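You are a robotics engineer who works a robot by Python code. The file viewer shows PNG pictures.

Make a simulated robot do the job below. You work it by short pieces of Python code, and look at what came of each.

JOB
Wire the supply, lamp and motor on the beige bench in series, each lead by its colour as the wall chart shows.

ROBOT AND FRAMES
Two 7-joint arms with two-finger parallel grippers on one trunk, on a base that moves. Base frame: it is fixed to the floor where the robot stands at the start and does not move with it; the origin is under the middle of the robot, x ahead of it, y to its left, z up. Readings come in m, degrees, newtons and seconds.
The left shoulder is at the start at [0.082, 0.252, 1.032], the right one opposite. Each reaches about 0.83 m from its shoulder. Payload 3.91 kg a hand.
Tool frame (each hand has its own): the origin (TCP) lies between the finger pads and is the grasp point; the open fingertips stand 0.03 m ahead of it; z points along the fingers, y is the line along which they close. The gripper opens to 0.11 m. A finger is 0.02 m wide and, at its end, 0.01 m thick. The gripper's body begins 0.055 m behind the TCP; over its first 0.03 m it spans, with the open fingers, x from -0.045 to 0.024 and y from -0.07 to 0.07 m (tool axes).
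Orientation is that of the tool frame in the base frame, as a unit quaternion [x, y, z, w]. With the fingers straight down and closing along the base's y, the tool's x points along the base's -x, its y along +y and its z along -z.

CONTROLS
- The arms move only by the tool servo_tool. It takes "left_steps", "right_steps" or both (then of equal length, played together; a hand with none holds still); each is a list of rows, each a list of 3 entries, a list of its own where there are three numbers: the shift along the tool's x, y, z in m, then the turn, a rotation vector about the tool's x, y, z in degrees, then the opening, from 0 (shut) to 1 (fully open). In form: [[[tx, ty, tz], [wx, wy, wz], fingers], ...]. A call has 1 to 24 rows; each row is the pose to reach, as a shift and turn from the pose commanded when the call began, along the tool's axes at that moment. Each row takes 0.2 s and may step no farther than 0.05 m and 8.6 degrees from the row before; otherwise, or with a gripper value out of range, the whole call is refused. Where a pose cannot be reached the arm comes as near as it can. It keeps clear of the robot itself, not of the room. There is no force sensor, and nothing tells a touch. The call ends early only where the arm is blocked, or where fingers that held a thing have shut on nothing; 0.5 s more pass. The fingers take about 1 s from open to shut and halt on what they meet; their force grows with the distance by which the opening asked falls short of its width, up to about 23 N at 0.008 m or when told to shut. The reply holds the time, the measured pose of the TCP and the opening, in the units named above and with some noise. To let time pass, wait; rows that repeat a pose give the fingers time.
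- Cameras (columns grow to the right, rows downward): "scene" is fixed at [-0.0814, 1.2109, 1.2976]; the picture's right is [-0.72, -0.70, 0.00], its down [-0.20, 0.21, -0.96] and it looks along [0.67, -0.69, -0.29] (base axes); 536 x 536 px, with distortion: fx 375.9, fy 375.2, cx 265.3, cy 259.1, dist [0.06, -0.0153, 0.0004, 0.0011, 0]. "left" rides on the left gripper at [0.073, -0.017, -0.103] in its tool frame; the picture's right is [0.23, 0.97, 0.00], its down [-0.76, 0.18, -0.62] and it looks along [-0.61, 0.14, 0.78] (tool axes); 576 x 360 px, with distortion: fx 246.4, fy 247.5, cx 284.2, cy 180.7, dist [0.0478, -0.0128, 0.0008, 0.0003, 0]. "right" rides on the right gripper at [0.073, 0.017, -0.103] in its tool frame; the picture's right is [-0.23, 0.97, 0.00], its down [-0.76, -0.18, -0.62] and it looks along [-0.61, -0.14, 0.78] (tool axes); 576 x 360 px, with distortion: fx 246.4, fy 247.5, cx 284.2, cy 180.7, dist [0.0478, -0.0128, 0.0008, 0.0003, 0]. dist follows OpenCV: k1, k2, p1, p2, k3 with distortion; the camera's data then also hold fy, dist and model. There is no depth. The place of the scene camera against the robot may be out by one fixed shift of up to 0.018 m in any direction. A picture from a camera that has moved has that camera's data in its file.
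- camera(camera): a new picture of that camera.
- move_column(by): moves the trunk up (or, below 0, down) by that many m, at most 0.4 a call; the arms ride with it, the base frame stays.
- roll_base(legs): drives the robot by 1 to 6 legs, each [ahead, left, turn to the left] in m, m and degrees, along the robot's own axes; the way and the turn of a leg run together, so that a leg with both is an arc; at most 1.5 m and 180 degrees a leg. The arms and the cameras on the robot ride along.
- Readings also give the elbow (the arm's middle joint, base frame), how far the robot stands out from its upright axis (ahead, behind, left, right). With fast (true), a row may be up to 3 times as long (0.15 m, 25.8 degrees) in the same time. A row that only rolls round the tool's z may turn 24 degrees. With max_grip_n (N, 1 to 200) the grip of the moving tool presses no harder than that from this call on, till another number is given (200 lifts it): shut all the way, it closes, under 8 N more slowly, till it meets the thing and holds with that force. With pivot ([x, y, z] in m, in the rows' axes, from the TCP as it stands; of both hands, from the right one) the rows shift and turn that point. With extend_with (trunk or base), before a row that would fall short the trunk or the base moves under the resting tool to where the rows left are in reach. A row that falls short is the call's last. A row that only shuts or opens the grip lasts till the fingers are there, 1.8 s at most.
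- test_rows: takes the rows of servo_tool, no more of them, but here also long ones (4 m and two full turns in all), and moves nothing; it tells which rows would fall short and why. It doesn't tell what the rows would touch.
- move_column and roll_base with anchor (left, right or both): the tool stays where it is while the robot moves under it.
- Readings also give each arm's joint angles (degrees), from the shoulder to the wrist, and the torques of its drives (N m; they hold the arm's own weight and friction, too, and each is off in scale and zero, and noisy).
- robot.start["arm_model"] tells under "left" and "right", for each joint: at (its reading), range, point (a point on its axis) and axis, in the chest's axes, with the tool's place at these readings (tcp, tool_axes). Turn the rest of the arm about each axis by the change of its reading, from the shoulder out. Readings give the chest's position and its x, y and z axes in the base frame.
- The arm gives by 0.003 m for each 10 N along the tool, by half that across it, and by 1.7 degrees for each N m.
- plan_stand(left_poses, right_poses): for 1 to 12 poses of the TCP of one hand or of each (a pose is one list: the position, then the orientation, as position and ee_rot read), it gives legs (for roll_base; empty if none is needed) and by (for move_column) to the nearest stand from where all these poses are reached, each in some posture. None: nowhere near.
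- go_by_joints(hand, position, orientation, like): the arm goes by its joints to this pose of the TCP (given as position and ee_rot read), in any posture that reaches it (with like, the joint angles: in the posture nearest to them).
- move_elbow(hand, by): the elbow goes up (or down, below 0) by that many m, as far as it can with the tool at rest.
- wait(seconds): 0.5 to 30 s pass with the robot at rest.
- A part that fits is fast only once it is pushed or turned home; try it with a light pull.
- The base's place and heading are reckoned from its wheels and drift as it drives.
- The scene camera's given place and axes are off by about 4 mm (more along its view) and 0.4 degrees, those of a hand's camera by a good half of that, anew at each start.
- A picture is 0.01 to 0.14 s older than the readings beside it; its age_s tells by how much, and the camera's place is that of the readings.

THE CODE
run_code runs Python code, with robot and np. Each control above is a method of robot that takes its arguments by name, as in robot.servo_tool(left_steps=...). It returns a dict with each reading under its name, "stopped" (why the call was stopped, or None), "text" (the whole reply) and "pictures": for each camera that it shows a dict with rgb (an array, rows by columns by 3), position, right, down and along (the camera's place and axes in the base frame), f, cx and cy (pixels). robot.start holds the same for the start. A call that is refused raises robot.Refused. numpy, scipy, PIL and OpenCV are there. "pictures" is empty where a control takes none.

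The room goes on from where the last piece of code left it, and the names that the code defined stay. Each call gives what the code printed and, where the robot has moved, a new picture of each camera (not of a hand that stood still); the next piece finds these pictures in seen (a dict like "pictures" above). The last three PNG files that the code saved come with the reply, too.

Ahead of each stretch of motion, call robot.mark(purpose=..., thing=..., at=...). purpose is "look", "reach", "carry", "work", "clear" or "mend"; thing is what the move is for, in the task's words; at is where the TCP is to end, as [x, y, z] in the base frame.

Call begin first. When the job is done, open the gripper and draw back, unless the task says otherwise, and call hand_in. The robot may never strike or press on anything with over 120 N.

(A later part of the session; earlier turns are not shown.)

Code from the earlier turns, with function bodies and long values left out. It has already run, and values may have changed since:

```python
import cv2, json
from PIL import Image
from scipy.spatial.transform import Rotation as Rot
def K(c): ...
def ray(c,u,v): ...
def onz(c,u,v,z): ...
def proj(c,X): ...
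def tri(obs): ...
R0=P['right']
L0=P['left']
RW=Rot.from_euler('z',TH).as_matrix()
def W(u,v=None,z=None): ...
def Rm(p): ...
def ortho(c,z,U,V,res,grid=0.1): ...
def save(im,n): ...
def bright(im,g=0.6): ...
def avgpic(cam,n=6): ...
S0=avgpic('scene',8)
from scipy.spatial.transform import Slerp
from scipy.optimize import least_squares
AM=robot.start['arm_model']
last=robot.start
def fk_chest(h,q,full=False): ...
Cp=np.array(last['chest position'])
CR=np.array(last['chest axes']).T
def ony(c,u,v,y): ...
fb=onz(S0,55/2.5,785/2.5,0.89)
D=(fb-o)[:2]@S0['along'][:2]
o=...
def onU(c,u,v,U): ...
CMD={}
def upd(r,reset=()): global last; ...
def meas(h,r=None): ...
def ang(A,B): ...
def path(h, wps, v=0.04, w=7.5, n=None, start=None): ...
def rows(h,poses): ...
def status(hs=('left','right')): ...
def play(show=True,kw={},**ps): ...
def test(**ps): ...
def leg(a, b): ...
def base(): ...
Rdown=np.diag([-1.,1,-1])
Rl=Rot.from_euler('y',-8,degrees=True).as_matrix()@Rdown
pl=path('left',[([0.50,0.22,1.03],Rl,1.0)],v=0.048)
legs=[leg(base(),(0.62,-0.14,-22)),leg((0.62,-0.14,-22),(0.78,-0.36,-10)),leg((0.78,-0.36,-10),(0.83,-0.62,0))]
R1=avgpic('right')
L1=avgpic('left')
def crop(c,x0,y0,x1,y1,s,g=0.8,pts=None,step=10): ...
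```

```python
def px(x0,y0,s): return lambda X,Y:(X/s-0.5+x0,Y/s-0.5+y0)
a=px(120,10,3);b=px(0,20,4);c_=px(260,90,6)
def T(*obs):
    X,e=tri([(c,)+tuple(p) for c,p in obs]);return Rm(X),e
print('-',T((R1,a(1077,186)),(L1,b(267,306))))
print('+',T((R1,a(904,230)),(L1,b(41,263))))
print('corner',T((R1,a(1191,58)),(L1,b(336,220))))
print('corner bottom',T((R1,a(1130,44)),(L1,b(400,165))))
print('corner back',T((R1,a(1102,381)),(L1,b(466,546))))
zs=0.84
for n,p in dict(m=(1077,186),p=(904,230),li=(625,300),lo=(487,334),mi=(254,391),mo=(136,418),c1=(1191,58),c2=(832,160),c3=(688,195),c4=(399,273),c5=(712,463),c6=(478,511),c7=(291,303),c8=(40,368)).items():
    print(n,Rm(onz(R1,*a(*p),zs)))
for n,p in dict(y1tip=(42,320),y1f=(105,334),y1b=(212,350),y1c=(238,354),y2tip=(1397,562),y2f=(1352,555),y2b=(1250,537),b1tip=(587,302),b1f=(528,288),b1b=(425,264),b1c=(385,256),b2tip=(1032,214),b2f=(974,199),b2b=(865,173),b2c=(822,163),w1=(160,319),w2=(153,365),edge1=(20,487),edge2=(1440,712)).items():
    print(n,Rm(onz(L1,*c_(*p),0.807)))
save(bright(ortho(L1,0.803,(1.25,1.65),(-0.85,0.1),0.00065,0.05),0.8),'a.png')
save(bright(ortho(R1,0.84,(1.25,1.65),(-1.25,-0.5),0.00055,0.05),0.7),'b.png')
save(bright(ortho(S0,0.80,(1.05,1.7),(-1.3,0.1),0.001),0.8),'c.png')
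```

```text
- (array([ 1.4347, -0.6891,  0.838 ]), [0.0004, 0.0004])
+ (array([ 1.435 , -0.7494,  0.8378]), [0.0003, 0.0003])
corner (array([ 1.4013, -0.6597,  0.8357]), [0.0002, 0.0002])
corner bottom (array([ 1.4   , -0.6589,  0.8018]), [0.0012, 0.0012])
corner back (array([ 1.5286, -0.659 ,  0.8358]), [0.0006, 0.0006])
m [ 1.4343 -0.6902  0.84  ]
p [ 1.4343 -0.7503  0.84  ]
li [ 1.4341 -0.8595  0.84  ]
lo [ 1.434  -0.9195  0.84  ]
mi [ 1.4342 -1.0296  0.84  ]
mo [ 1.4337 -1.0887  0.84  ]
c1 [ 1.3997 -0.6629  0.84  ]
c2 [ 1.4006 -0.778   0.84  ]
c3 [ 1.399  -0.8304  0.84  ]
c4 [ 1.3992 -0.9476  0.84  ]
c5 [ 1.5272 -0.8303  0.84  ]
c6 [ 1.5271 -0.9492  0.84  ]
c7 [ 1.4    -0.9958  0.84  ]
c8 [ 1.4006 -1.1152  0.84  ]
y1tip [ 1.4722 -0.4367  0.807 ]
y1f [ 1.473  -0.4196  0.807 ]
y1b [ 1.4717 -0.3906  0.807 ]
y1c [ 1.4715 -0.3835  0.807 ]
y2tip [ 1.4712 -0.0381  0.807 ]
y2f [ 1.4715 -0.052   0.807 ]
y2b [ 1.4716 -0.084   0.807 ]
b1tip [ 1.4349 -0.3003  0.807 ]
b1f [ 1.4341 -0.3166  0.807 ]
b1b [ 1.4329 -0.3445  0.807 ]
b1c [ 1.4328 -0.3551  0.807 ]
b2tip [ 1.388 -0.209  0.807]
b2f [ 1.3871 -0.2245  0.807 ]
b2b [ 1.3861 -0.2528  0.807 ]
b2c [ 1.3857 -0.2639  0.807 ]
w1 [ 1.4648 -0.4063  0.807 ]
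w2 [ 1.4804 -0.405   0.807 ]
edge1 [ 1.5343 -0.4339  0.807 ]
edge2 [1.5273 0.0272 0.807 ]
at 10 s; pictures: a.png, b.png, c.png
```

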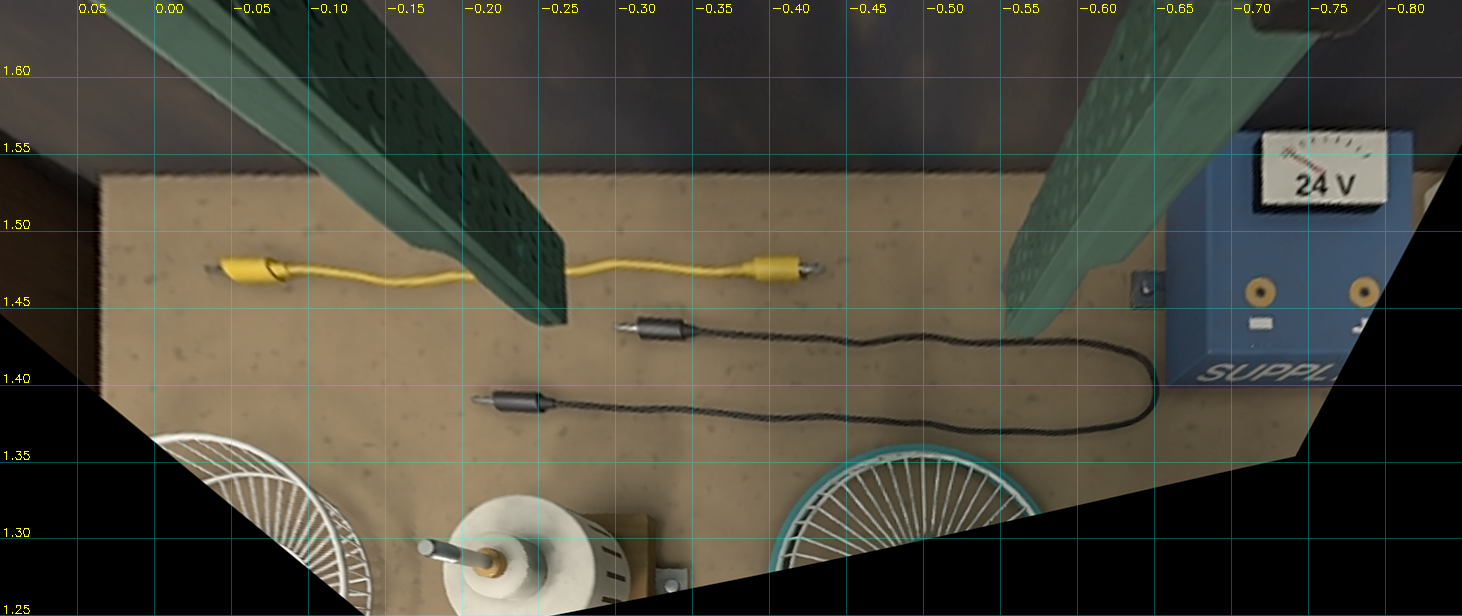

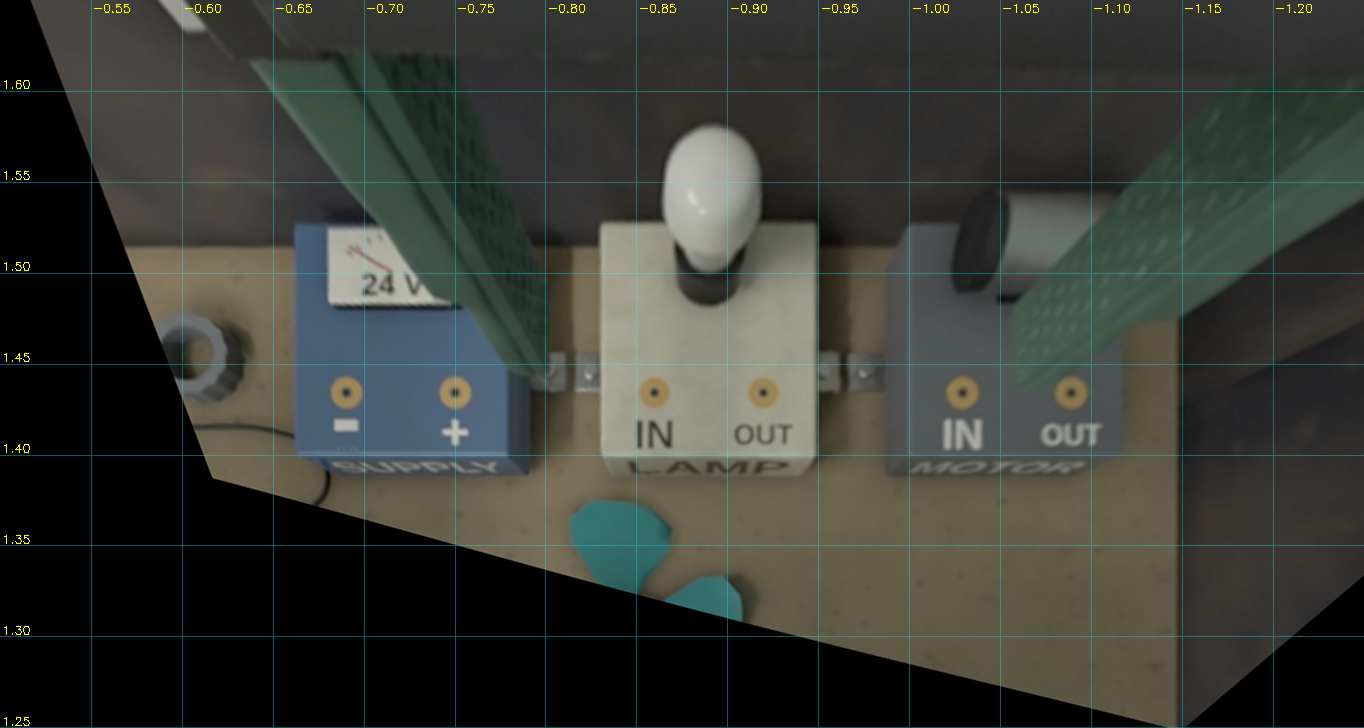

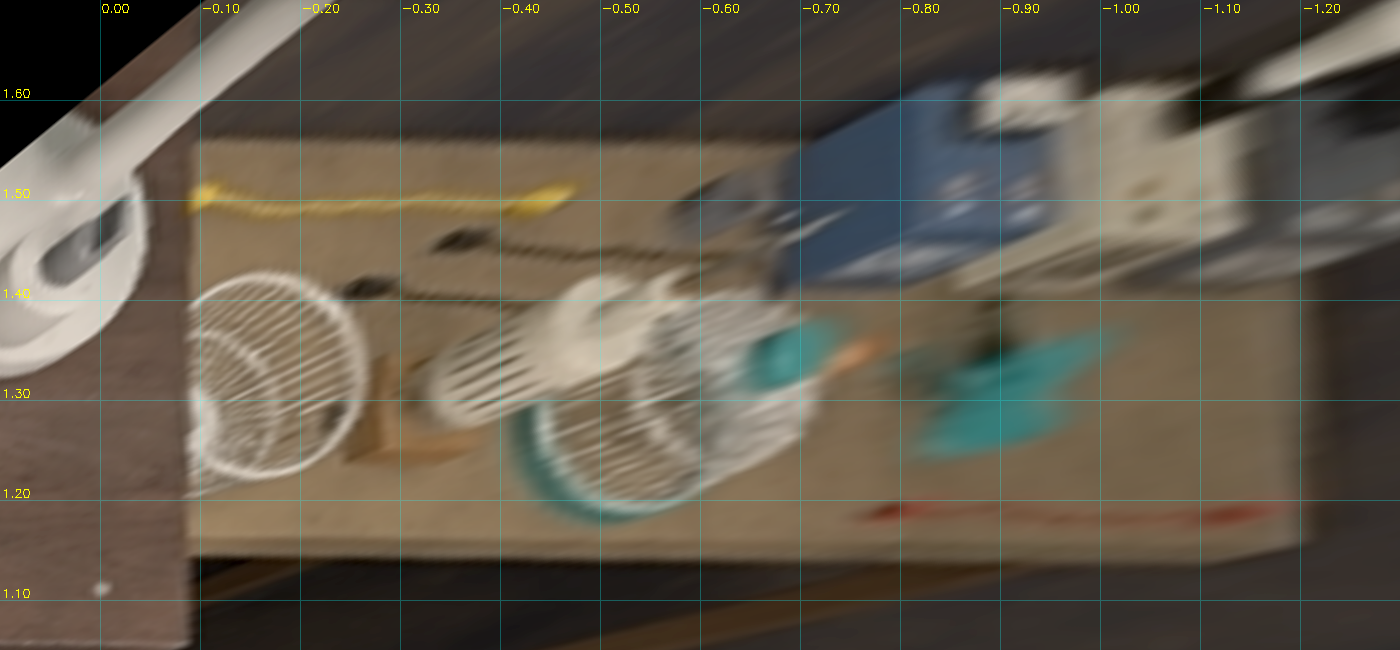

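```python
def Rz(a): return Rot.from_euler('z',a,degrees=True).as_matrix()
def Ry(a): return Rot.from_euler('y',a,degrees=True).as_matrix()
def Rx(a): return Rot.from_euler('x',a,degrees=True).as_matrix()
def ORI(yaw,lean,roll=0):
    # room yaw of the tool's -x; lean>0 tips the fingers toward that heading (camera low), lean<0 the other way (camera overhead)
    return RW@Rz(yaw)@Rx(roll)@Ry(-lean)@Rdown
def ik(h,p,R,q0,Cp=None,CR=None,wreg=0.0005):
    Cp=np.array(last['chest position']) if Cp is None else Cp;CR=np.array(last['chest axes']).T if CR is None else CR
    rg=np.array(AM[h]['range']);q0=np.clip(np.array(q0,float),rg[:,0]+.1,rg[:,1]-.1)
    def f(q):
        pp,RR=fk_chest(h,q);return np.r_[(CR@pp+Cp-p)*10,Rot.from_matrix(R.T@CR@RR).as_rotvec()*2,(q-q0)*wreg]
    s=least_squares(f,q0,bounds=(rg[:,0],rg[:,1]),max_nfev=60)
    el=CR@fk_chest(h,s.x,True)[2][3]+Cp
    return s.x,np.linalg.norm(s.fun[:6]),Rm(el)
pr=path('right',[(W(1.16,-1.06,0.92),ORI(90,-45),0.4),(W(1.16,-1.10,0.83),None,None),(W(1.20,-1.0,1.05),ORI(90,-25),None),(W(1.28,-0.88,1.20),ORI(70,10),None),(W(1.41,-0.88,0.90),ORI(45,45),None)])
print(len(pr))
r=test(right=pr);print(r.keys())
q=last['right_joint angles']
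for i,(p,R,g) in enumerate(pr):
    if i%3==0:
        q,e,el=ik('right',p,R,q);print(i,Rm(p).round(2),q.round(0),round(e,3),el.round(2))
```

```text
37
right hand would fall short: row 6, 7, 8, 9, 10, 11, 12, 13, 14, 15, 16, 17, 18, 19, 20, 21, 22, 23, 24 (row 6: joint 6, 7 at its end (1 is at the shoulder); short by 0.029 m and 10.0 degrees; another posture of the arm reaches the last pose; with extend_with the robot looks for a place from which the rows are in reach)
dict_keys(['stopped', 'text', 'right hand would fall short', 'pictures'])
0 [ 1.36 -0.91  1.03] [ 137.   39.  -76.   84.  -82.  115. -136.] 0.0 [ 1.15 -1.09  1.1 ]
3 [ 1.32 -0.94  1.01] [ 144.   45.  -91.   94.  -76.  115. -153.] 0.0 [ 1.12 -1.11  1.12]
6 [ 1.27 -0.98  0.98] [ 152.   50. -105.  106.  -77.  115. -169.] 0.0 [ 1.09 -1.14  1.14]
9 [ 1.22 -1.01  0.96] [ 158.   53. -116.  124.  -82.  115. -172.] 0.347 [ 1.07 -1.15  1.14]
12 [ 1.18 -1.05  0.93] [ 170.   46. -142.  142.  -92.  107. -172.] 0.663 [ 1.07 -1.12  1.19]
15 [ 1.16 -1.09  0.85] [ 155.   50. -147.  143. -110.  109. -172.] 0.712 [ 1.09 -1.14  1.13]
18 [ 1.18 -1.06  0.92] [ 170.   44. -147.  144.  -97.  101. -172.] 0.882 [ 1.07 -1.12  1.19]
21 [ 1.2  -1.01  1.02] [ 166.   52. -109.  138.  -73.  115. -172.] 1.121 [ 1.06 -1.14  1.18]
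24 [ 1.23 -0.95  1.11] [ 157.   52.  -82.  118.  -62.  115. -172.] 0.979 [ 1.07 -1.14  1.16]
27 [ 1.28 -0.88  1.19] [ 150.   42.  -63.   95.  -63.  115. -172.] 0.607 [ 1.12 -1.1   1.16]
30 [ 1.32 -0.88  1.1 ] [ 122.   40.  -41.  102.  -84.  115. -172.] 0.341 [ 1.15 -1.1   1.05]
33 [ 1.37 -0.88  0.99] [ 123.   56.  -69.  111.  -90.   76. -172.] 0.284 [ 1.09 -1.16  1.04]
36 [ 1.41 -0.88  0.9 ] [ 140.   58. -110.  108.  -91.   36. -172.] 0.118 [ 1.08 -1.17  1.08]
at 10 s; pictures: scene
```

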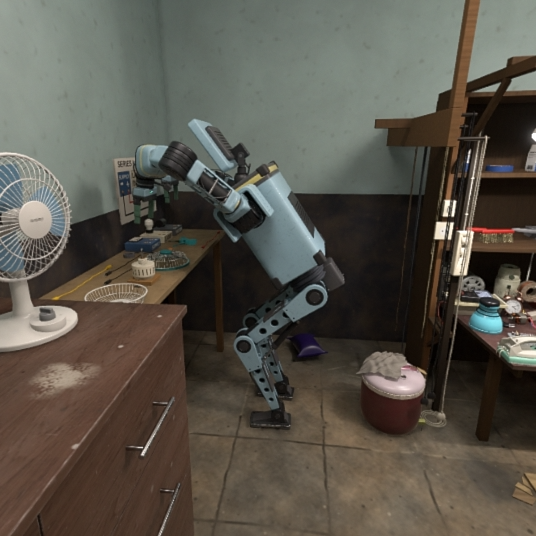

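```python
def best(h,p,R,seed,Cp=None,CR=None):
    Cp=np.array(last['chest position']) if Cp is None else Cp;CR=np.array(last['chest axes']).T if CR is None else CR
    rg=np.array(AM[h]['range']);mid=rg.mean(1);hw=(rg[:,1]-rg[:,0])/2
    def f(q):
        pp,RR=fk_chest(h,q);return np.r_[(CR@pp+Cp-p)*30,Rot.from_matrix(R.T@CR@RR).as_rotvec()*6,0.05*((q-mid)/hw)**3]
    s=least_squares(f,np.clip(seed,rg[:,0]+1,rg[:,1]-1),bounds=(rg[:,0],rg[:,1]),max_nfev=80)
    el=CR@fk_chest(h,s.x,True)[2][3]+Cp
    return s.x.round(0),round(float(np.linalg.norm(s.fun[:6])),3),Rm(el).round(2)
keys=[('right','hover',(1.16,-1.06,0.92),ORI(90,-45)),('right','pickRr',(1.16,-1.09,0.83),ORI(90,-45)),('right','pickRl',(1.16,-0.80,0.83),ORI(-90,-45)),('right','high',(1.28,-0.88,1.2),ORI(70,10)),('right','lampIN',(1.42,-0.87,0.87),ORI(45,45)),('right','motorOUT',(1.42,-1.09,0.87),ORI(0,45)),
('left','take',(1.28,-0.80,0.93),ORI(-45,45)),('left','plus',(1.42,-0.74,0.87),ORI(-45,45)),('left','Y2',(1.47,-0.09,0.83),ORI(-85,-45)),('left','Y1',(1.47,-0.38,0.83),ORI(85,-45)),('left','B2',(1.387,-0.26,0.83),ORI(-90,-45))]
hd=Rz(last['robot x, y, heading'][2])
for nm,Cp_,CR_ in [('now',None,None),('high',np.array(last['chest position'])+hd@[-0.04,0,0.18],hd@Ry(10))]:
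    print(nm)
    for h,n,p,R in keys: print(h,n,*best(h,W(p),R,[70,60,-30,100,100,-70,0],Cp_,CR_))
```

```text
now
right hover [ 169.   64. -136.  140.   81. -115.  -25.] 0.002 [ 1.01 -1.18  1.14]
right pickRr [ 140.   73. -123.  138.   60. -115.  -28.] 0.001 [ 1.   -1.21  1.05]
right pickRl [ 89.  70. -67. 139.  98. -52. 147.] 0.001 [ 1.   -1.2   0.96]
right high [ 161.   40.  -81.   82.  122. -115.  -16.] 0.001 [ 1.1  -1.09  1.2 ]
right lampIN [ 96.  53. -57. 104.  78. -58.  -3.] 0.0 [ 1.08 -1.15  0.94]
right motorOUT [ 87.  70. -49. 103.  58. -58.  31.] 0.0 [ 1.   -1.2   0.97]
left take [123.   4. -83. 108.  51. -74.  63.] 0.0 [ 1.23 -0.4   1.03]
left plus [109.  12. -76.  90.  51. -63.  35.] 0.0 [ 1.22 -0.36  0.95]
left Y2 [118.  41. -92.  49.  47. -95. -74.] 0.0 [ 1.18 -0.2   1.  ]
left Y1 [105.  38. -62.  52. 113. -88.  97.] 0.0 [ 1.17 -0.21  0.96]
left B2 [ 134.   41. -116.   91.   68. -105.  -40.] 0.0 [ 1.17 -0.2   1.06]
high
right hover [  97.   59. -120.  124.   53. -107.  -20.] 0.0 [ 1.03 -1.17  1.19]
right pickRr [  73.   60. -105.  113.   39. -101.  -26.] 0.0 [ 1.01 -1.17  1.13]
right pickRl [ 26.  50. -46. 113.  82. -57. 123.] 0.0 [ 0.93 -1.14  1.  ]
right high [123.  49. -91. 102. 111. -93. -17.] 0.0 [ 1.07 -1.13  1.31]
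right lampIN [ 51.  38. -48.  81.  70. -47. -24.] 0.0 [ 1.04 -1.08  1.02]
right motorOUT [ 45.  53. -44.  82.  44. -41.  25.] 0.0 [ 0.99 -1.15  1.05]
left take [ 68.   5. -83.  95.  26. -64.  49.] 0.0 [ 1.15 -0.4   1.05]
left plus [ 67.   5. -76.  66.  41. -43.  22.] 0.0 [ 1.15 -0.39  1.04]
left Y2 [ 74.  20. -53.  11.  11. -66. -80.] 1.025 [ 1.16 -0.31  1.09]
left Y1 [ 74.  17. -50.  11.  97. -80.  68.] 0.874 [ 1.17 -0.32  1.09]
left B2 [  79.   30. -101.   61.   49.  -93.  -46.] 0.0 [ 1.15 -0.26  1.11]
at 10 s; pictures: none, as the robot has not moved
```

```python
robot.mark(purpose='reach',thing='red lead',at=W(1.16,-1.06,0.93).tolist())
r=robot.move_column(by=0.15,anchor='both');upd(r,('left','right'));print(r['text']);status()
ph,Rh=W(1.165,-1.04,0.93),ORI(90,-42)
q1,e,el=best('right',ph,Rh,[70,60,-30,100,100,-70,0]);print(q1,e,el)
q0=np.array(last['right_joint angles']);Cp=np.array(last['chest position']);CR=np.array(last['chest axes']).T
for s in np.linspace(0,1,11):
    p,R,pts=fk_chest('right',q0+(q1-q0)*s,True);print(Rm(CR@(p+R@[0,0,0.03])+Cp).round(3),Rm(CR@pts[3]+Cp).round(3))
```

```text
t: 13.1
left_position: [1.3005, 0.4755, 1.0279]
left_ee_rot: [-0.316, 0.946, 0.021, 0.064]
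left_opening: 0.11
left_joint angles: [-29.2, 145.2, 43.1, 108.1, 109.0, -57.8, 57.2]
left_joint torques: [16.0, 2.58, 6.75, -2.51, -0.06, 0.05, 0.03]
left_elbow: [1.0037, 0.5121, 1.3467]
right_position: [1.6366, 0.1428, 1.0384]
right_ee_rot: [-0.316, 0.949, 0.0, -0.001]
right_opening: 0.11
right_joint angles: [111.2, 39.1, -81.6, 83.2, -91.3, 98.0, -136.1]
right_joint torques: [19.19, 0.73, 7.41, 1.17, 0.06, 0.1, 0.09]
right_elbow: [1.5567, -0.152, 1.185]
trunk travel left (down, up): [-0.443, 0.071]
robot x, y, heading: [1.0345, 0.0005, 36.9]
stands out: [0.62, 0.28, 0.504, 0.511]
chest position: [1.058, 0.0216, 1.1909]
chest axes: [[0.7436, 0.5573, -0.3695], [-0.5997, 0.8002, 0.0], [0.2957, 0.2216, 0.9292]]
left room [ 1.3153 -0.4329  1.0279] err mm [0. 0. 0.] deg 0.0 open 0.11 q [-29.2, 145.2, 43.1, 108.1, 109.0, -57.8, 57.2] elbow [ 1.105 -0.22   1.347]
right room [ 1.3729 -0.9023  1.0384] err mm [0. 0. 0.] deg 0.0 open 0.11 q [111.2, 39.1, -81.6, 83.2, -91.3, 98.0, -136.1] elbow [ 1.127 -1.084  1.185]
t 13.1 stopped None chest [ 0.8437 -0.6388  1.1909]
[ 119.   59. -121.  129.   62. -108.  -19.] 0.001 [ 1.04 -1.17  1.19]
[ 1.373 -0.901  1.008] [ 1.128 -1.085  1.186]
[ 1.367 -0.815  1.008] [ 1.121 -1.094  1.187]
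[ 1.361 -0.745  1.037] [ 1.114 -1.103  1.189]
[ 1.367 -0.704  1.078] [ 1.107 -1.112  1.19 ]
[ 1.392 -0.699  1.11 ] [ 1.099 -1.121  1.191]
[ 1.426 -0.728  1.114] [ 1.09  -1.129  1.192]
[ 1.449 -0.785  1.081] [ 1.081 -1.137  1.193]
[ 1.438 -0.859  1.02 ] [ 1.072 -1.146  1.193]
[ 1.382 -0.935  0.953] [ 1.063 -1.153  1.193]
[ 1.285 -1.005  0.909] [ 1.053 -1.161  1.193]
[ 1.171 -1.059  0.911] [ 1.043 -1.168  1.193]
at 13 s; pictures: scene
```

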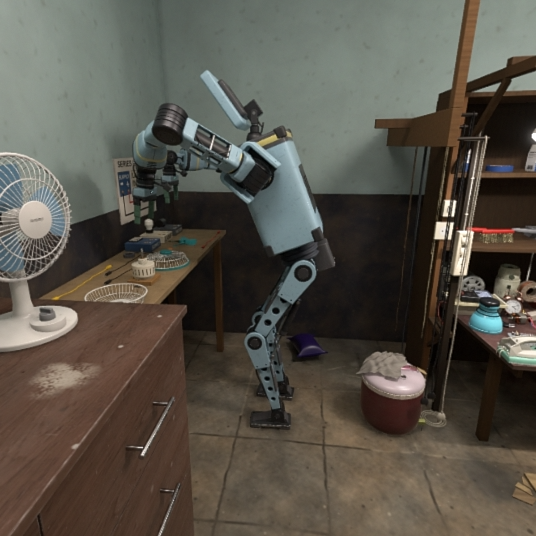

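```python
ph,Rh=W(1.17,-1.04,0.94),ORI(90,-40)
q1,e,el=best('right',ph,Rh,[70,60,-30,100,100,-70,0]);print(q1,e,el)
robot.mark(purpose='reach',thing='red lead',at=ph.tolist())
try:
    r=robot.go_by_joints(hand='right',position=ph.tolist(),orientation=Rot.from_matrix(Rh).as_quat().tolist(),like=q1.tolist());upd(r,('right',));print(r['text']);status()
    print(Rm(meas('right')[0]-ph),ang(meas('right')[1],Rh))
except robot.Refused as e: print(e)
```

```text
[ 120.   61. -119.  129.   64. -108.  -22.] 0.001 [ 1.03 -1.17  1.19]
t: 18.9
left_position: [1.3005, 0.4753, 1.0293]
left_ee_rot: [-0.318, 0.946, 0.022, 0.065]
left_opening: 0.11
left_joint angles: [-28.9, 145.1, 43.2, 108.2, 109.1, -57.9, 57.2]
left_joint torques: [14.93, 3.08, 6.48, -2.42, -0.15, 0.12, -0.07]
left_elbow: [1.0037, 0.5121, 1.3467]
right_position: [1.5623, -0.0917, 0.9403]
right_ee_rot: [0.846, -0.41, 0.309, 0.147]
right_opening: 0.11
right_joint angles: [122.9, 59.8, -123.1, 129.3, 64.8, -105.9, -20.7]
right_joint torques: [11.7, -1.24, 6.42, 0.98, -0.24, -0.63, 0.06]
right_elbow: [1.543, -0.277, 1.2017]
trunk travel left (down, up): [-0.443, 0.071]
robot x, y, heading: [1.0344, 0.0006, 36.9]
stands out: [0.535, 0.28, 0.504, 0.6]
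chest position: [1.0576, 0.0219, 1.1908]
chest axes: [[0.7432, 0.557, -0.3706], [-0.5997, 0.8002, 0.0], [0.2965, 0.2223, 0.9288]]
left room [ 1.3152 -0.433   1.0293] err mm [-0.1 -0.2  1.4] deg 0.3 open 0.11 q [-28.9, 145.1, 43.2, 108.2, 109.1, -57.9, 57.2] elbow [ 1.105 -0.22   1.347]
right room [ 1.1692 -1.0402  0.9403] err mm [0. 0. 0.] deg 0.0 open 0.11 q [122.9, 59.8, -123.1, 129.3, 64.8, -105.9, -20.7] elbow [ 1.039 -1.174  1.202]
t 18.9 stopped None chest [ 0.8436 -0.6383  1.1908]
[-0.0008 -0.0002  0.0003] 0.2795236793482624
at 19 s; pictures: scene, right
```

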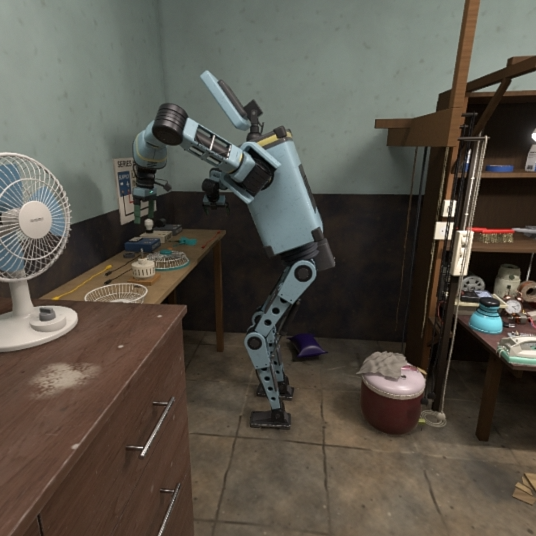

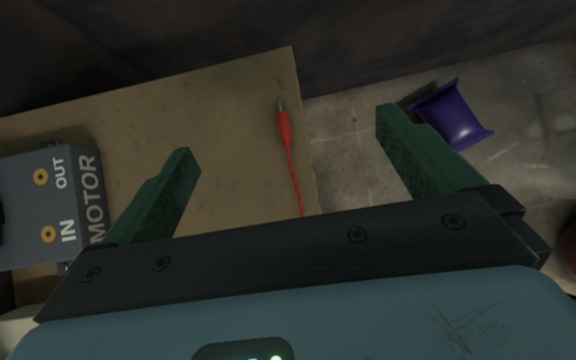

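```python
def snap(h,n=6):
    rs=[robot.camera(camera=h) for i in range(n)]
    cs=[r['pictures'][h] for r in rs]
    c=dict(cs[-1]);c['rgb']=np.mean([x['rgb'].astype(float) for x in cs],0).round().astype(np.uint8)
    for k in ('position','right','down','along'): c[k]=np.mean([x[k] for x in cs],0)
    c['sd']=np.std([x['position'] for x in cs],0)
    c['keys']=list(rs[-1].keys())
    return c
R2=snap('right');print(R2['sd'],R2['keys'])
p,R=meas('right');print(R.T@(R2['position']-p),R.T@R2['right'],R.T@R2['down'],R.T@R2['along'])
SOCK=dict(m=-0.689,p=-0.749,li=-0.859,lo=-0.919,mi=-1.029,mo=-1.089)
SOCK={k:W(1.4345,v,0.837) for k,v in SOCK.items()}
def sock_px(c,X,rad=0.013):
    # centre of the brass ring near X, found on a top-down patch
    x=Rm(X);res=0.0002
    for it in range(3):
        g=np.arange(-rad,rad,res);UU,VV=np.meshgrid(g+x[0],g+x[1],indexing='ij')
        uv=proj(c,W(np.stack([UU.ravel(),VV.ravel(),np.full(UU.size,x[2])],1))).astype(np.float32)
        im=cv2.remap(np.ascontiguousarray(c['rgb']),uv[:,0].reshape(UU.shape),uv[:,1].reshape(UU.shape),cv2.INTER_LINEAR).astype(float)
        s=im[...,0]-im[...,2];lo,hi=np.percentile(s,25),np.percentile(s,92);m=(s>(lo+hi)/2).astype(np.uint8)
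        cn=max(cv2.findContours(m,cv2.RETR_EXTERNAL,cv2.CHAIN_APPROX_NONE)[0],key=cv2.contourArea)
        M=cv2.moments(cn);x=np.array([x[0]-rad+M['m01']/M['m00']*res,x[1]-rad+M['m10']/M['m00']*res,x[2]])
    return proj(c,W(x))[0],x,np.sqrt(M['m00']/np.pi)*res
OBS={k:[] for k in SOCK}
for c,ks in ((R1,SOCK.keys()),(L1,['m']),(R2,['mi','mo'])):
    for k in ks:
        uv,x,rr=sock_px(c,SOCK[k]);print(k,uv,x,rr);OBS[k].append((c,uv))
for k in ('m','mi','mo'): print(k,T(*OBS[k]))
save(crop(R2,250,35,330,165,9,0.6),'a.png')
save(np.hstack([crop(R2,130,130,220,250,7,0.45),crop(R2,360,90,450,210,7,0.45)]),'b.png')
save(bright(ortho(R2,0.8075,(1.10,1.25),(-1.22,-0.98),0.0002,0.01),0.6),'c.png')
```

```text
[0. 0. 0.] ['stopped', 'text', 'taken', 'pictures']
[ 0.0716  0.0166 -0.1023] [-0.2289  0.9735 -0.0002] [-0.7621 -0.1793 -0.6221] [-0.6056 -0.1423  0.783 ]
m [478.3302  71.5517] [ 1.4356 -0.6884  0.837 ] 0.008596442472117688
p [420.9097  86.1208] [ 1.4356 -0.7489  0.837 ] 0.00860976226701302
li [327.7531 109.7104] [ 1.4357 -0.8594  0.837 ] 0.008423635784392073
lo [281.7945 120.9873] [ 1.4355 -0.92    0.837 ] 0.008526918798845306
mi [204.4317 139.7128] [ 1.4355 -1.0306  0.837 ] 0.008822669639478982
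mo [164.7569 149.1211] [ 1.4355 -1.0911  0.837 ] 0.008808949089073254
m [66.1991 96.1792] [ 1.4353 -0.69    0.837 ] 0.008589033660543852
mi [ 47.83  233.642] [ 1.4433 -1.0288  0.837 ] 0.008701332629412374
mo [ 40.092  176.3176] [ 1.4431 -1.0898  0.837 ] 0.008718143989575163
m (array([ 1.4349, -0.6892,  0.838 ]), [0.0003, 0.0003])
mi (array([ 1.4329, -1.0281,  0.8442]), [0.001, 0.001])
mo (array([ 1.4327, -1.0871,  0.8443]), [0.0009, 0.0009])
at 19 s; pictures: a.png, b.png, c.png
```

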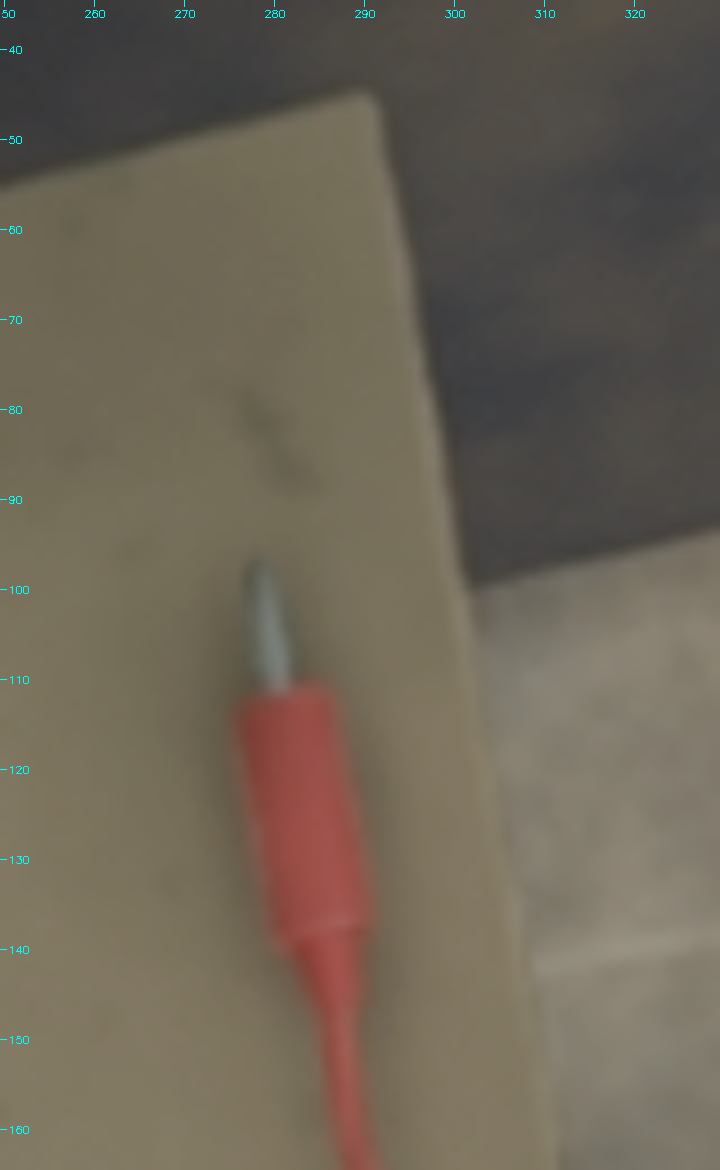

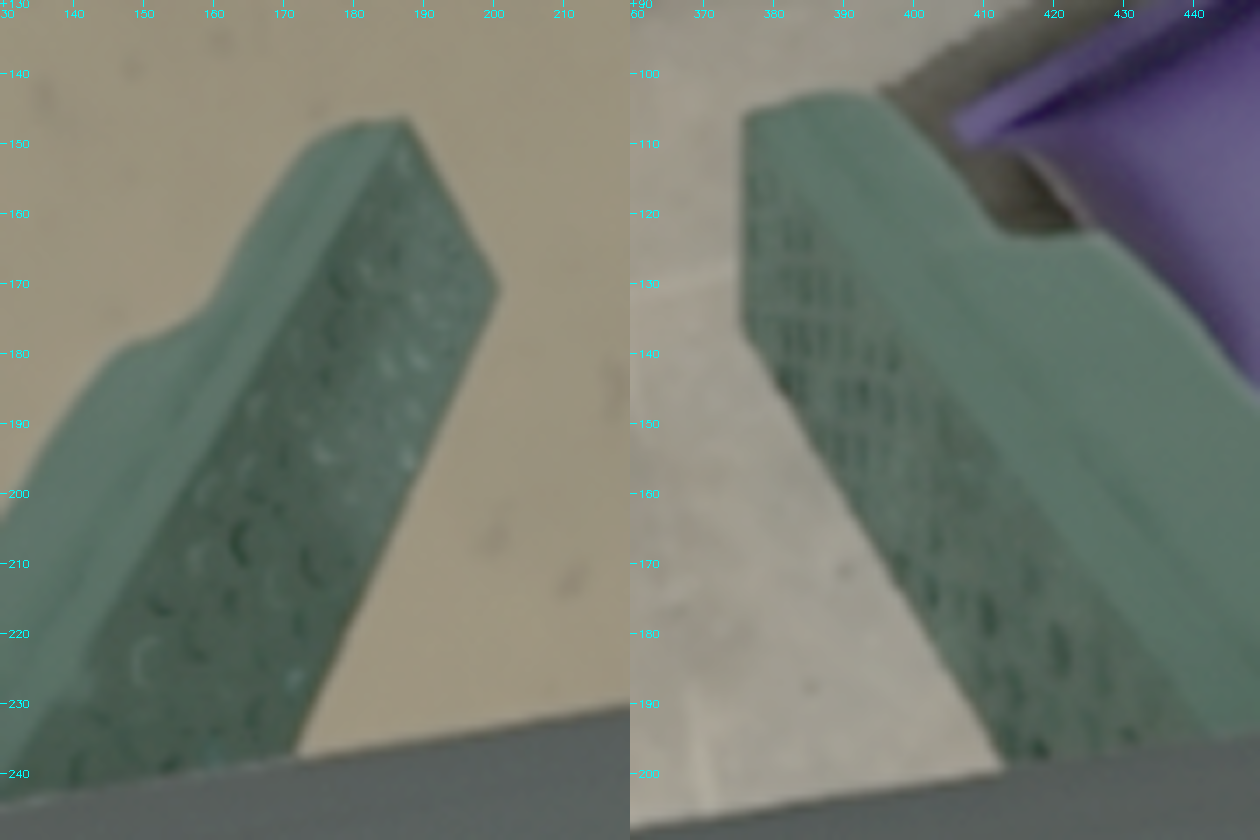

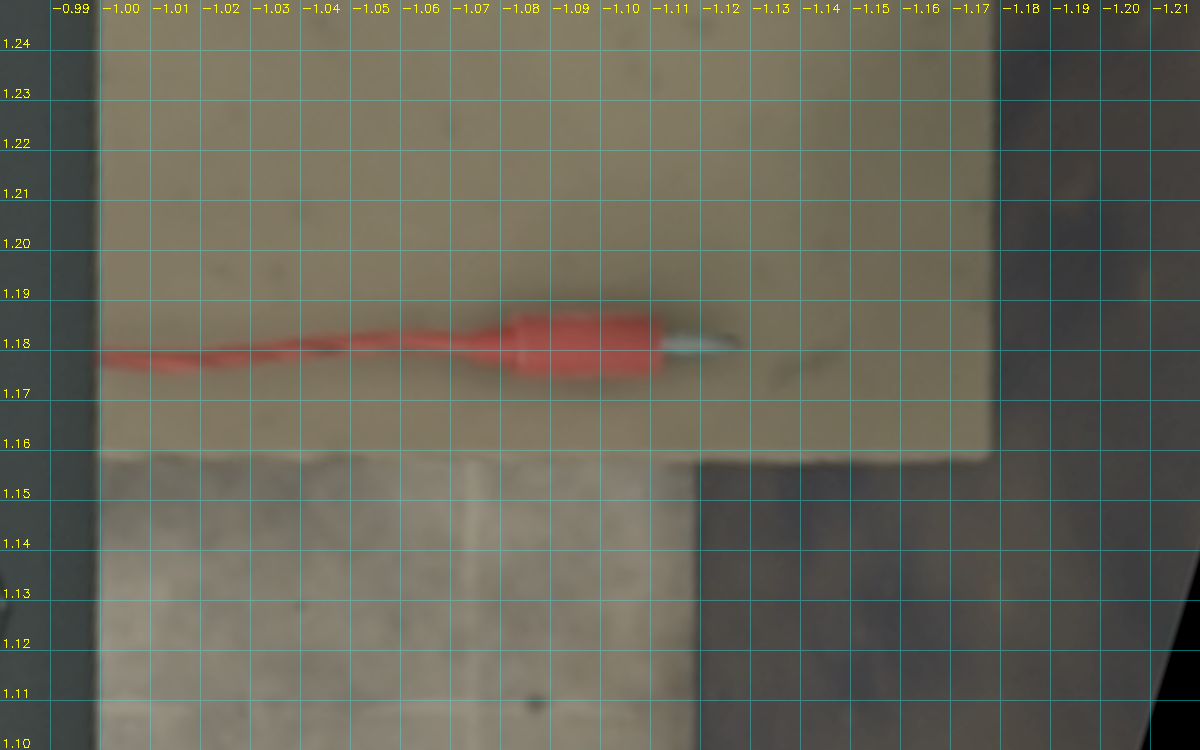

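```python
def toolcam(h):
    s=1 if h=='right' else -1
    al=np.array([-0.6065,-0.1414*s,0.7824]);al/=np.linalg.norm(al)
    ri=np.array([-0.2270*s,0.9739,0]);ri-=al*(al@ri);ri/=np.linalg.norm(ri)
    c=dict(R2);c.update(position=np.array([0.073,0.017*s,-0.103]),right=ri,along=al,down=np.cross(al,ri));return c
TC={h:toolcam(h) for h in ('left','right')}
def cam2tool(h,c):
    A=np.array([c['right'],c['down'],c['along']]).T;B=np.array([TC[h][k] for k in('right','down','along')]).T
    R=Rot.from_matrix(A@B.T).as_matrix();return np.array(c['position'])-R@TC[h]['position'],R
f1=px(130,130,7);f2=px(360,90,7)
FR=[(f1(407,117),(1,-1)),(f1(501,287),(-1,-1)),(f2(114,114),(1,1)),(f2(111,327),(-1,1))]
for uv,(sx,sy) in FR: print(np.round(uv,1),proj(TC['right'],[0.01*sx,0.055*sy,0.03]),ony(TC['right'],*uv,0.055*sy))
L2=snap('left')
for h,c in (('right',R0),('right',R1),('right',R2),('left',L0),('left',L1),('left',L2)): print(h,cam2tool(h,c)[0],Rot.from_matrix(cam2tool(h,c)[1]).as_quat())
save(np.hstack([crop(L2,130,85,220,205,7,0.5),crop(L2,345,130,435,250,7,0.5)]),'b.png')
save(np.hstack([crop(L0,130,85,220,205,7,0.5),crop(L0,345,130,435,250,7,0.5)]),'a.png')
```

```text
[187.6 146.2] [[193.4012 144.718 ]] [ 0.0131 -0.055   0.0232]
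[201.1 170.5] [[207.1097 170.4547]] [-0.0049 -0.055   0.0232]
[375.8 105.8] [[377.5158 104.8213]] [0.0081 0.055  0.0333]
[375.4 136.2] [[377.2792 136.661 ]] [-0.0119  0.055   0.034 ]
right [ 0.5656 -0.2496  1.0376] [-0.0002  1.     -0.      0.0009]
right [1.6347 0.1439 1.0369] [-0.3157  0.9489  0.0002  0.0005]
right [ 1.5624 -0.091   0.9389] [ 0.8451 -0.4106  0.3093  0.147 ]
left [0.4348 0.5805 1.0153] [-0.      1.     -0.     -0.0002]
left [1.3001 0.4749 1.0285] [-0.3159  0.9463  0.0214  0.0657]
left [1.3015 0.4742 1.0285] [-0.3161  0.9462  0.022   0.0654]
at 19 s; pictures: b.png, a.png
```

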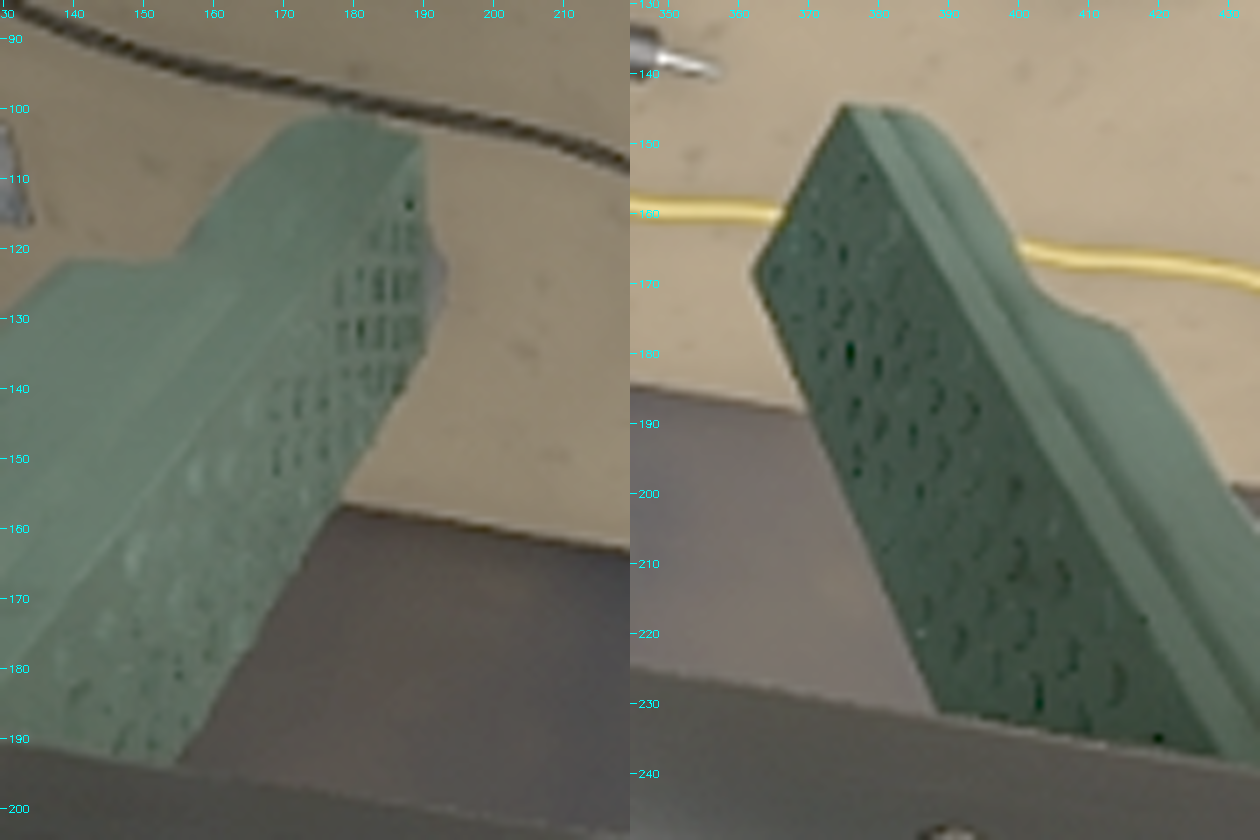

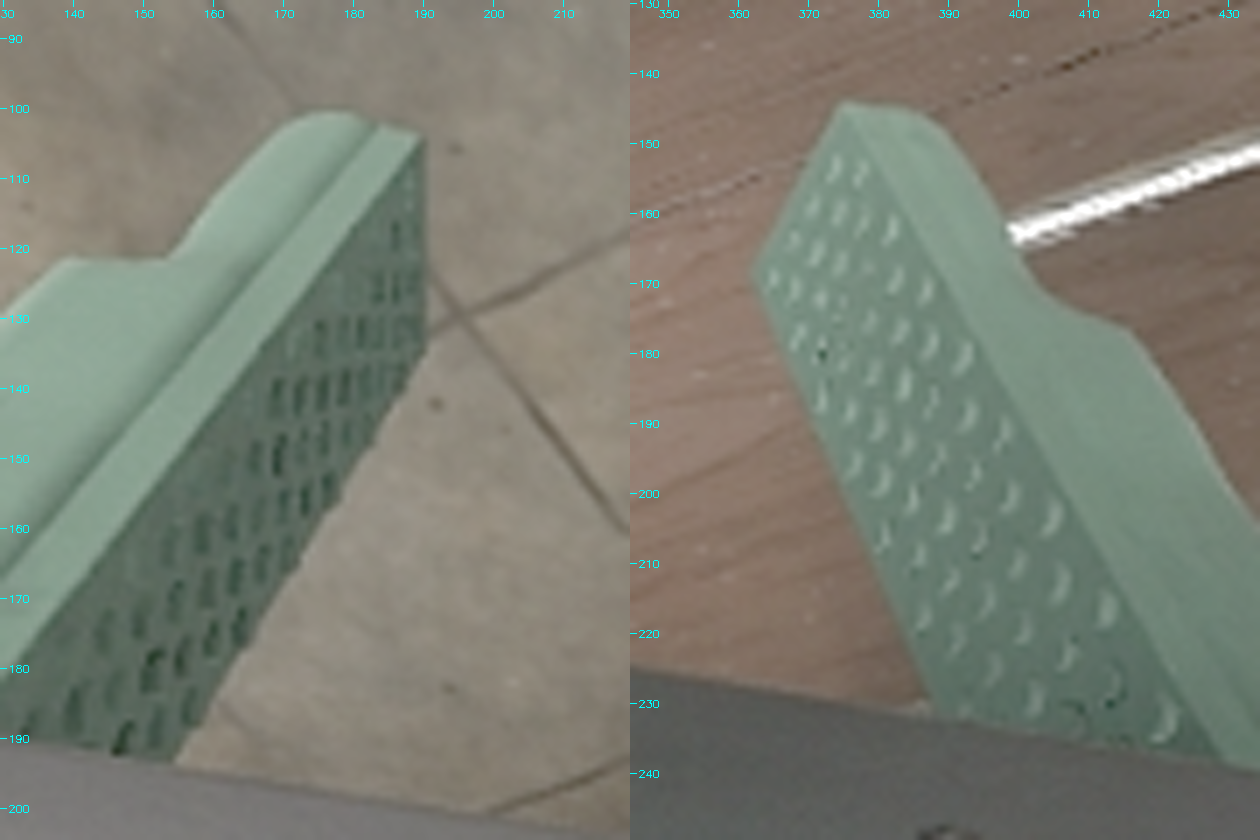

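```python
g1=px(130,85,7);g2=px(345,130,7)
FL=[(g1(425,137),(1,-1)),(g1(427,349),(-1,-1)),(g2(215,101),(1,1)),(g2(120,270),(-1,1))]
FING={'right':FR,'left':FL}
for c in (R0,R1,R2): c['hand']='right'
for c in (L0,L1,L2): c['hand']='left'
uv,x,rr=sock_px(L2,SOCK['m']);OBS['m'].append((L2,uv));print(x)
OBS['p'].append((L1,np.array(b(41,263))))
MNT={'left':np.zeros(6),'right':np.zeros(6)}
def mkcam(h,p,R,m=None,rgb=None):
    m=MNT[h] if m is None else m
    c=dict(TC[h]);E=Rot.from_rotvec(m[3:]).as_matrix()
    c['position']=p+R@(TC[h]['position']+m[:3])
    for k in('right','down','along'): c[k]=R@E@TC[h][k]
    c['rgb']=rgb;c['tp']=p;c['tR']=R;c['hand']=h
    return c
def cal(c): return mkcam(c['hand'],*cam2tool(c['hand'],c),rgb=c['rgb'])
SK=list(SOCK.keys())
def bundle():
    views=[]
    for k in SK:
        for c,uv in OBS[k]:
            if not any(c is v for v in views): views.append(c)
    tp=[cam2tool(c['hand'],c) for c in views]
    def socks(x):
        u0,v0,z,a,d1,d2=x[12:18]
        return {k:W(u0+np.sin(a)*s,v0-np.cos(a)*s,z) for k,s in zip(SK,[0,d1,d2,d2+d1,2*d2,2*d2+d1])}
    def f(x):
        m={'left':x[:6],'right':x[6:12]};S=socks(x);res=[]
        for h in m:
            res+=list(m[h][:3]/0.0018)+list(m[h][3:]/0.004)
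            c=mkcam(h,np.zeros(3),np.eye(3),m[h])
            for uv,(sx,sy) in FING[h]: res+=list((proj(c,[x[18]*sx,x[19]*sy,x[20]])[0]-uv)/0.4)
        res+=[(x[18]-0.01)/0.001,(x[19]-0.055)/0.0004,(x[20]-0.03)/0.002]
        for i,c in enumerate(views):
            e=x[21+6*i:27+6*i];res+=list(e[:3]/0.0008)+list(e[3:]/0.002)
            cc=mkcam(c['hand'],tp[i][0]+e[:3],Rot.from_rotvec(e[3:]).as_matrix()@tp[i][1],m[c['hand']])
            for k in SK:
                for c2,uv in OBS[k]:
                    if c2 is c: res+=list((proj(cc,S[k])[0]-uv)/0.25)
        return np.array(res)
    x0=np.r_[np.zeros(12),1.435,-0.689,0.838,0,0.06,0.17,0.01,0.055,0.03,np.zeros(6*len(views))]
    s=least_squares(f,x0,x_scale=0.001);x=s.x;sd=np.sqrt(np.diag(np.linalg.inv(s.jac.T@s.jac)))
    print('cost',2*s.cost,'dof',len(s.fun)-len(x));print('L',x[:6],'R',x[6:12]);print('row',x[12:18],sd[12:18],'finger',x[18:21],sd[18:21]);print(x[21:].reshape(-1,6))
    MNT['left']=x[:6];MNT['right']=x[6:12];SOCK.update(socks(x));return x
xb=bundle()
r1,r2,l1,l2=cal(R1),cal(R2),cal(L1),cal(L2)
# bench height by matching its texture between two views
def zmatch(c1,c2,U,V,zs):
    out=[]
    for z in zs:
        ims=[]
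        for c in (c1,c2):
            UU,VV=np.meshgrid(np.arange(*U,0.0005),np.arange(*V,0.0005),indexing='ij')
            uv=proj(c,W(np.stack([UU.ravel(),VV.ravel(),np.full(UU.size,z)],1))).astype(np.float32)
            im=cv2.remap(c['rgb'].astype(np.float32).mean(2),uv[:,0].reshape(UU.shape),uv[:,1].reshape(UU.shape),cv2.INTER_LINEAR)
            im=np.log(im+5);ims.append(cv2.GaussianBlur(im,(0,0),2.5)-cv2.GaussianBlur(im,(0,0),14))
        M=cv2.matchTemplate(ims[0],ims[1][16:-16,16:-16],cv2.TM_CCOEFF_NORMED);i,j=np.unravel_index(M.argmax(),M.shape)
        print('%.3f'%z,'corr %.2f best %.2f'%(M[16,16],M.max()),(i-16)*.5,(j-16)*.5)
zmatch(r1,r2,(1.30,1.385),(-1.16,-1.04),np.arange(0.794,0.812,0.002))
```

```text
[ 1.4356 -0.6903  0.837 ]
cost 9.17152330532539 dof 32
L [-0.0008 -0.0001 -0.0015 -0.0029 -0.0008 -0.    ] R [-0.0017  0.0019  0.0016  0.0002 -0.0003 -0.0016]
row [ 1.4359 -0.6887  0.8385  0.0005  0.0599  0.1694] [0.0011 0.0008 0.0015 0.0024 0.0002 0.0005] finger [0.0094 0.0552 0.0287] [0.0001 0.0003 0.0011]
[[ 0.0002 -0.0004  0.0001 -0.      0.0001 -0.0006]
 [ 0.      0.0001 -0.      0.0001 -0.      0.0003]
 [-0.0001  0.0001 -0.0001  0.0002  0.0003  0.    ]
 [-0.0001  0.0003  0.0001  0.     -0.0002  0.0007]]
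0.794 corr -0.00 best 0.08 8.0 3.5
0.796 corr -0.00 best 0.09 -8.0 2.5
0.798 corr -0.02 best 0.10 -8.0 2.0
0.800 corr -0.04 best 0.11 -8.0 2.0
0.802 corr -0.07 best 0.11 -8.0 2.0
0.804 corr -0.10 best 0.12 -8.0 1.5
0.806 corr -0.11 best 0.13 -8.0 1.0
0.808 corr -0.12 best 0.13 -8.0 1.0
0.810 corr -0.13 best 0.12 -7.5 1.5
0.812 corr -0.12 best 0.12 -6.0 2.5
at 19 s; pictures: none, as the robot has not moved
```

```python
h_=px(250,35,9)
ZB=0.801
for p in [(258,555),(283,692),(323,935)]: print(Rm(onz(r2,*h_(*p),ZB+0.006)))
face=Rm(onz(r2,*h_(283,692),ZB+0.006))
CORN=np.array([-0.0094,0,0.029])
Rp=ORI(90,-45)
pc=W(face[0],face[1]+0.019,ZB+0.022)
CMD['right'][:2]=[ph,Rh]
robot.mark(purpose='reach',thing='red lead',at=(pc-Rp@CORN-[0,0,0.021]).tolist())
pr=path('right',[(pc-Rp@CORN,Rp,0.33)],v=0.025)
test(right=pr)
play(right=pr)
def shot(h,n=6):
    c=snap(h,n);c['hand']=h;return c
R3=shot('right');r3=cal(R3);print(Rm(r3['tp']),Rm(CMD['right'][0]))
save(np.vstack([bright(ortho(c,ZB+0.006,(1.14,1.30),(-1.22,-0.98),0.00025,0.01),0.6) for c in (r2,r3)]),'c.png')
zmatch(r2,r3,(1.165,1.30),(-1.175,-1.13),np.arange(0.794,0.812,0.002))
```

```text
[ 1.1787 -1.1273  0.807 ]
[ 1.1786 -1.1111  0.807 ]
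[ 1.1789 -1.0823  0.807 ]
every row is in reach
right room [ 1.1786 -1.0774  0.8495] err mm [ 0.   0.8 -0.7] deg 0.3 open 0.0367 q [112.4, 56.0, -130.0, 117.9, 53.0, -97.8, -19.4] elbow [ 1.054 -1.157  1.165]
t 20.3 stopped None chest [ 0.8436 -0.6383  1.1906]
[ 1.177  -1.0771  0.8474] [ 1.1786 -1.0782  0.8502]
0.794 corr 0.76 best 0.86 1.5 0.0
0.796 corr 0.75 best 0.86 1.5 -0.5
0.798 corr 0.73 best 0.87 2.0 -1.0
0.800 corr 0.71 best 0.88 2.0 -1.0
0.802 corr 0.66 best 0.87 2.5 -1.5
0.804 corr 0.61 best 0.87 2.5 -1.5
0.806 corr 0.51 best 0.83 3.0 -2.0
0.808 corr 0.20 best 0.56 3.5 -3.0
0.810 corr 0.24 best 0.65 4.0 -4.0
0.812 corr 0.64 best 0.91 4.0 -3.5
at 20 s; pictures: scene, right, c.png
```

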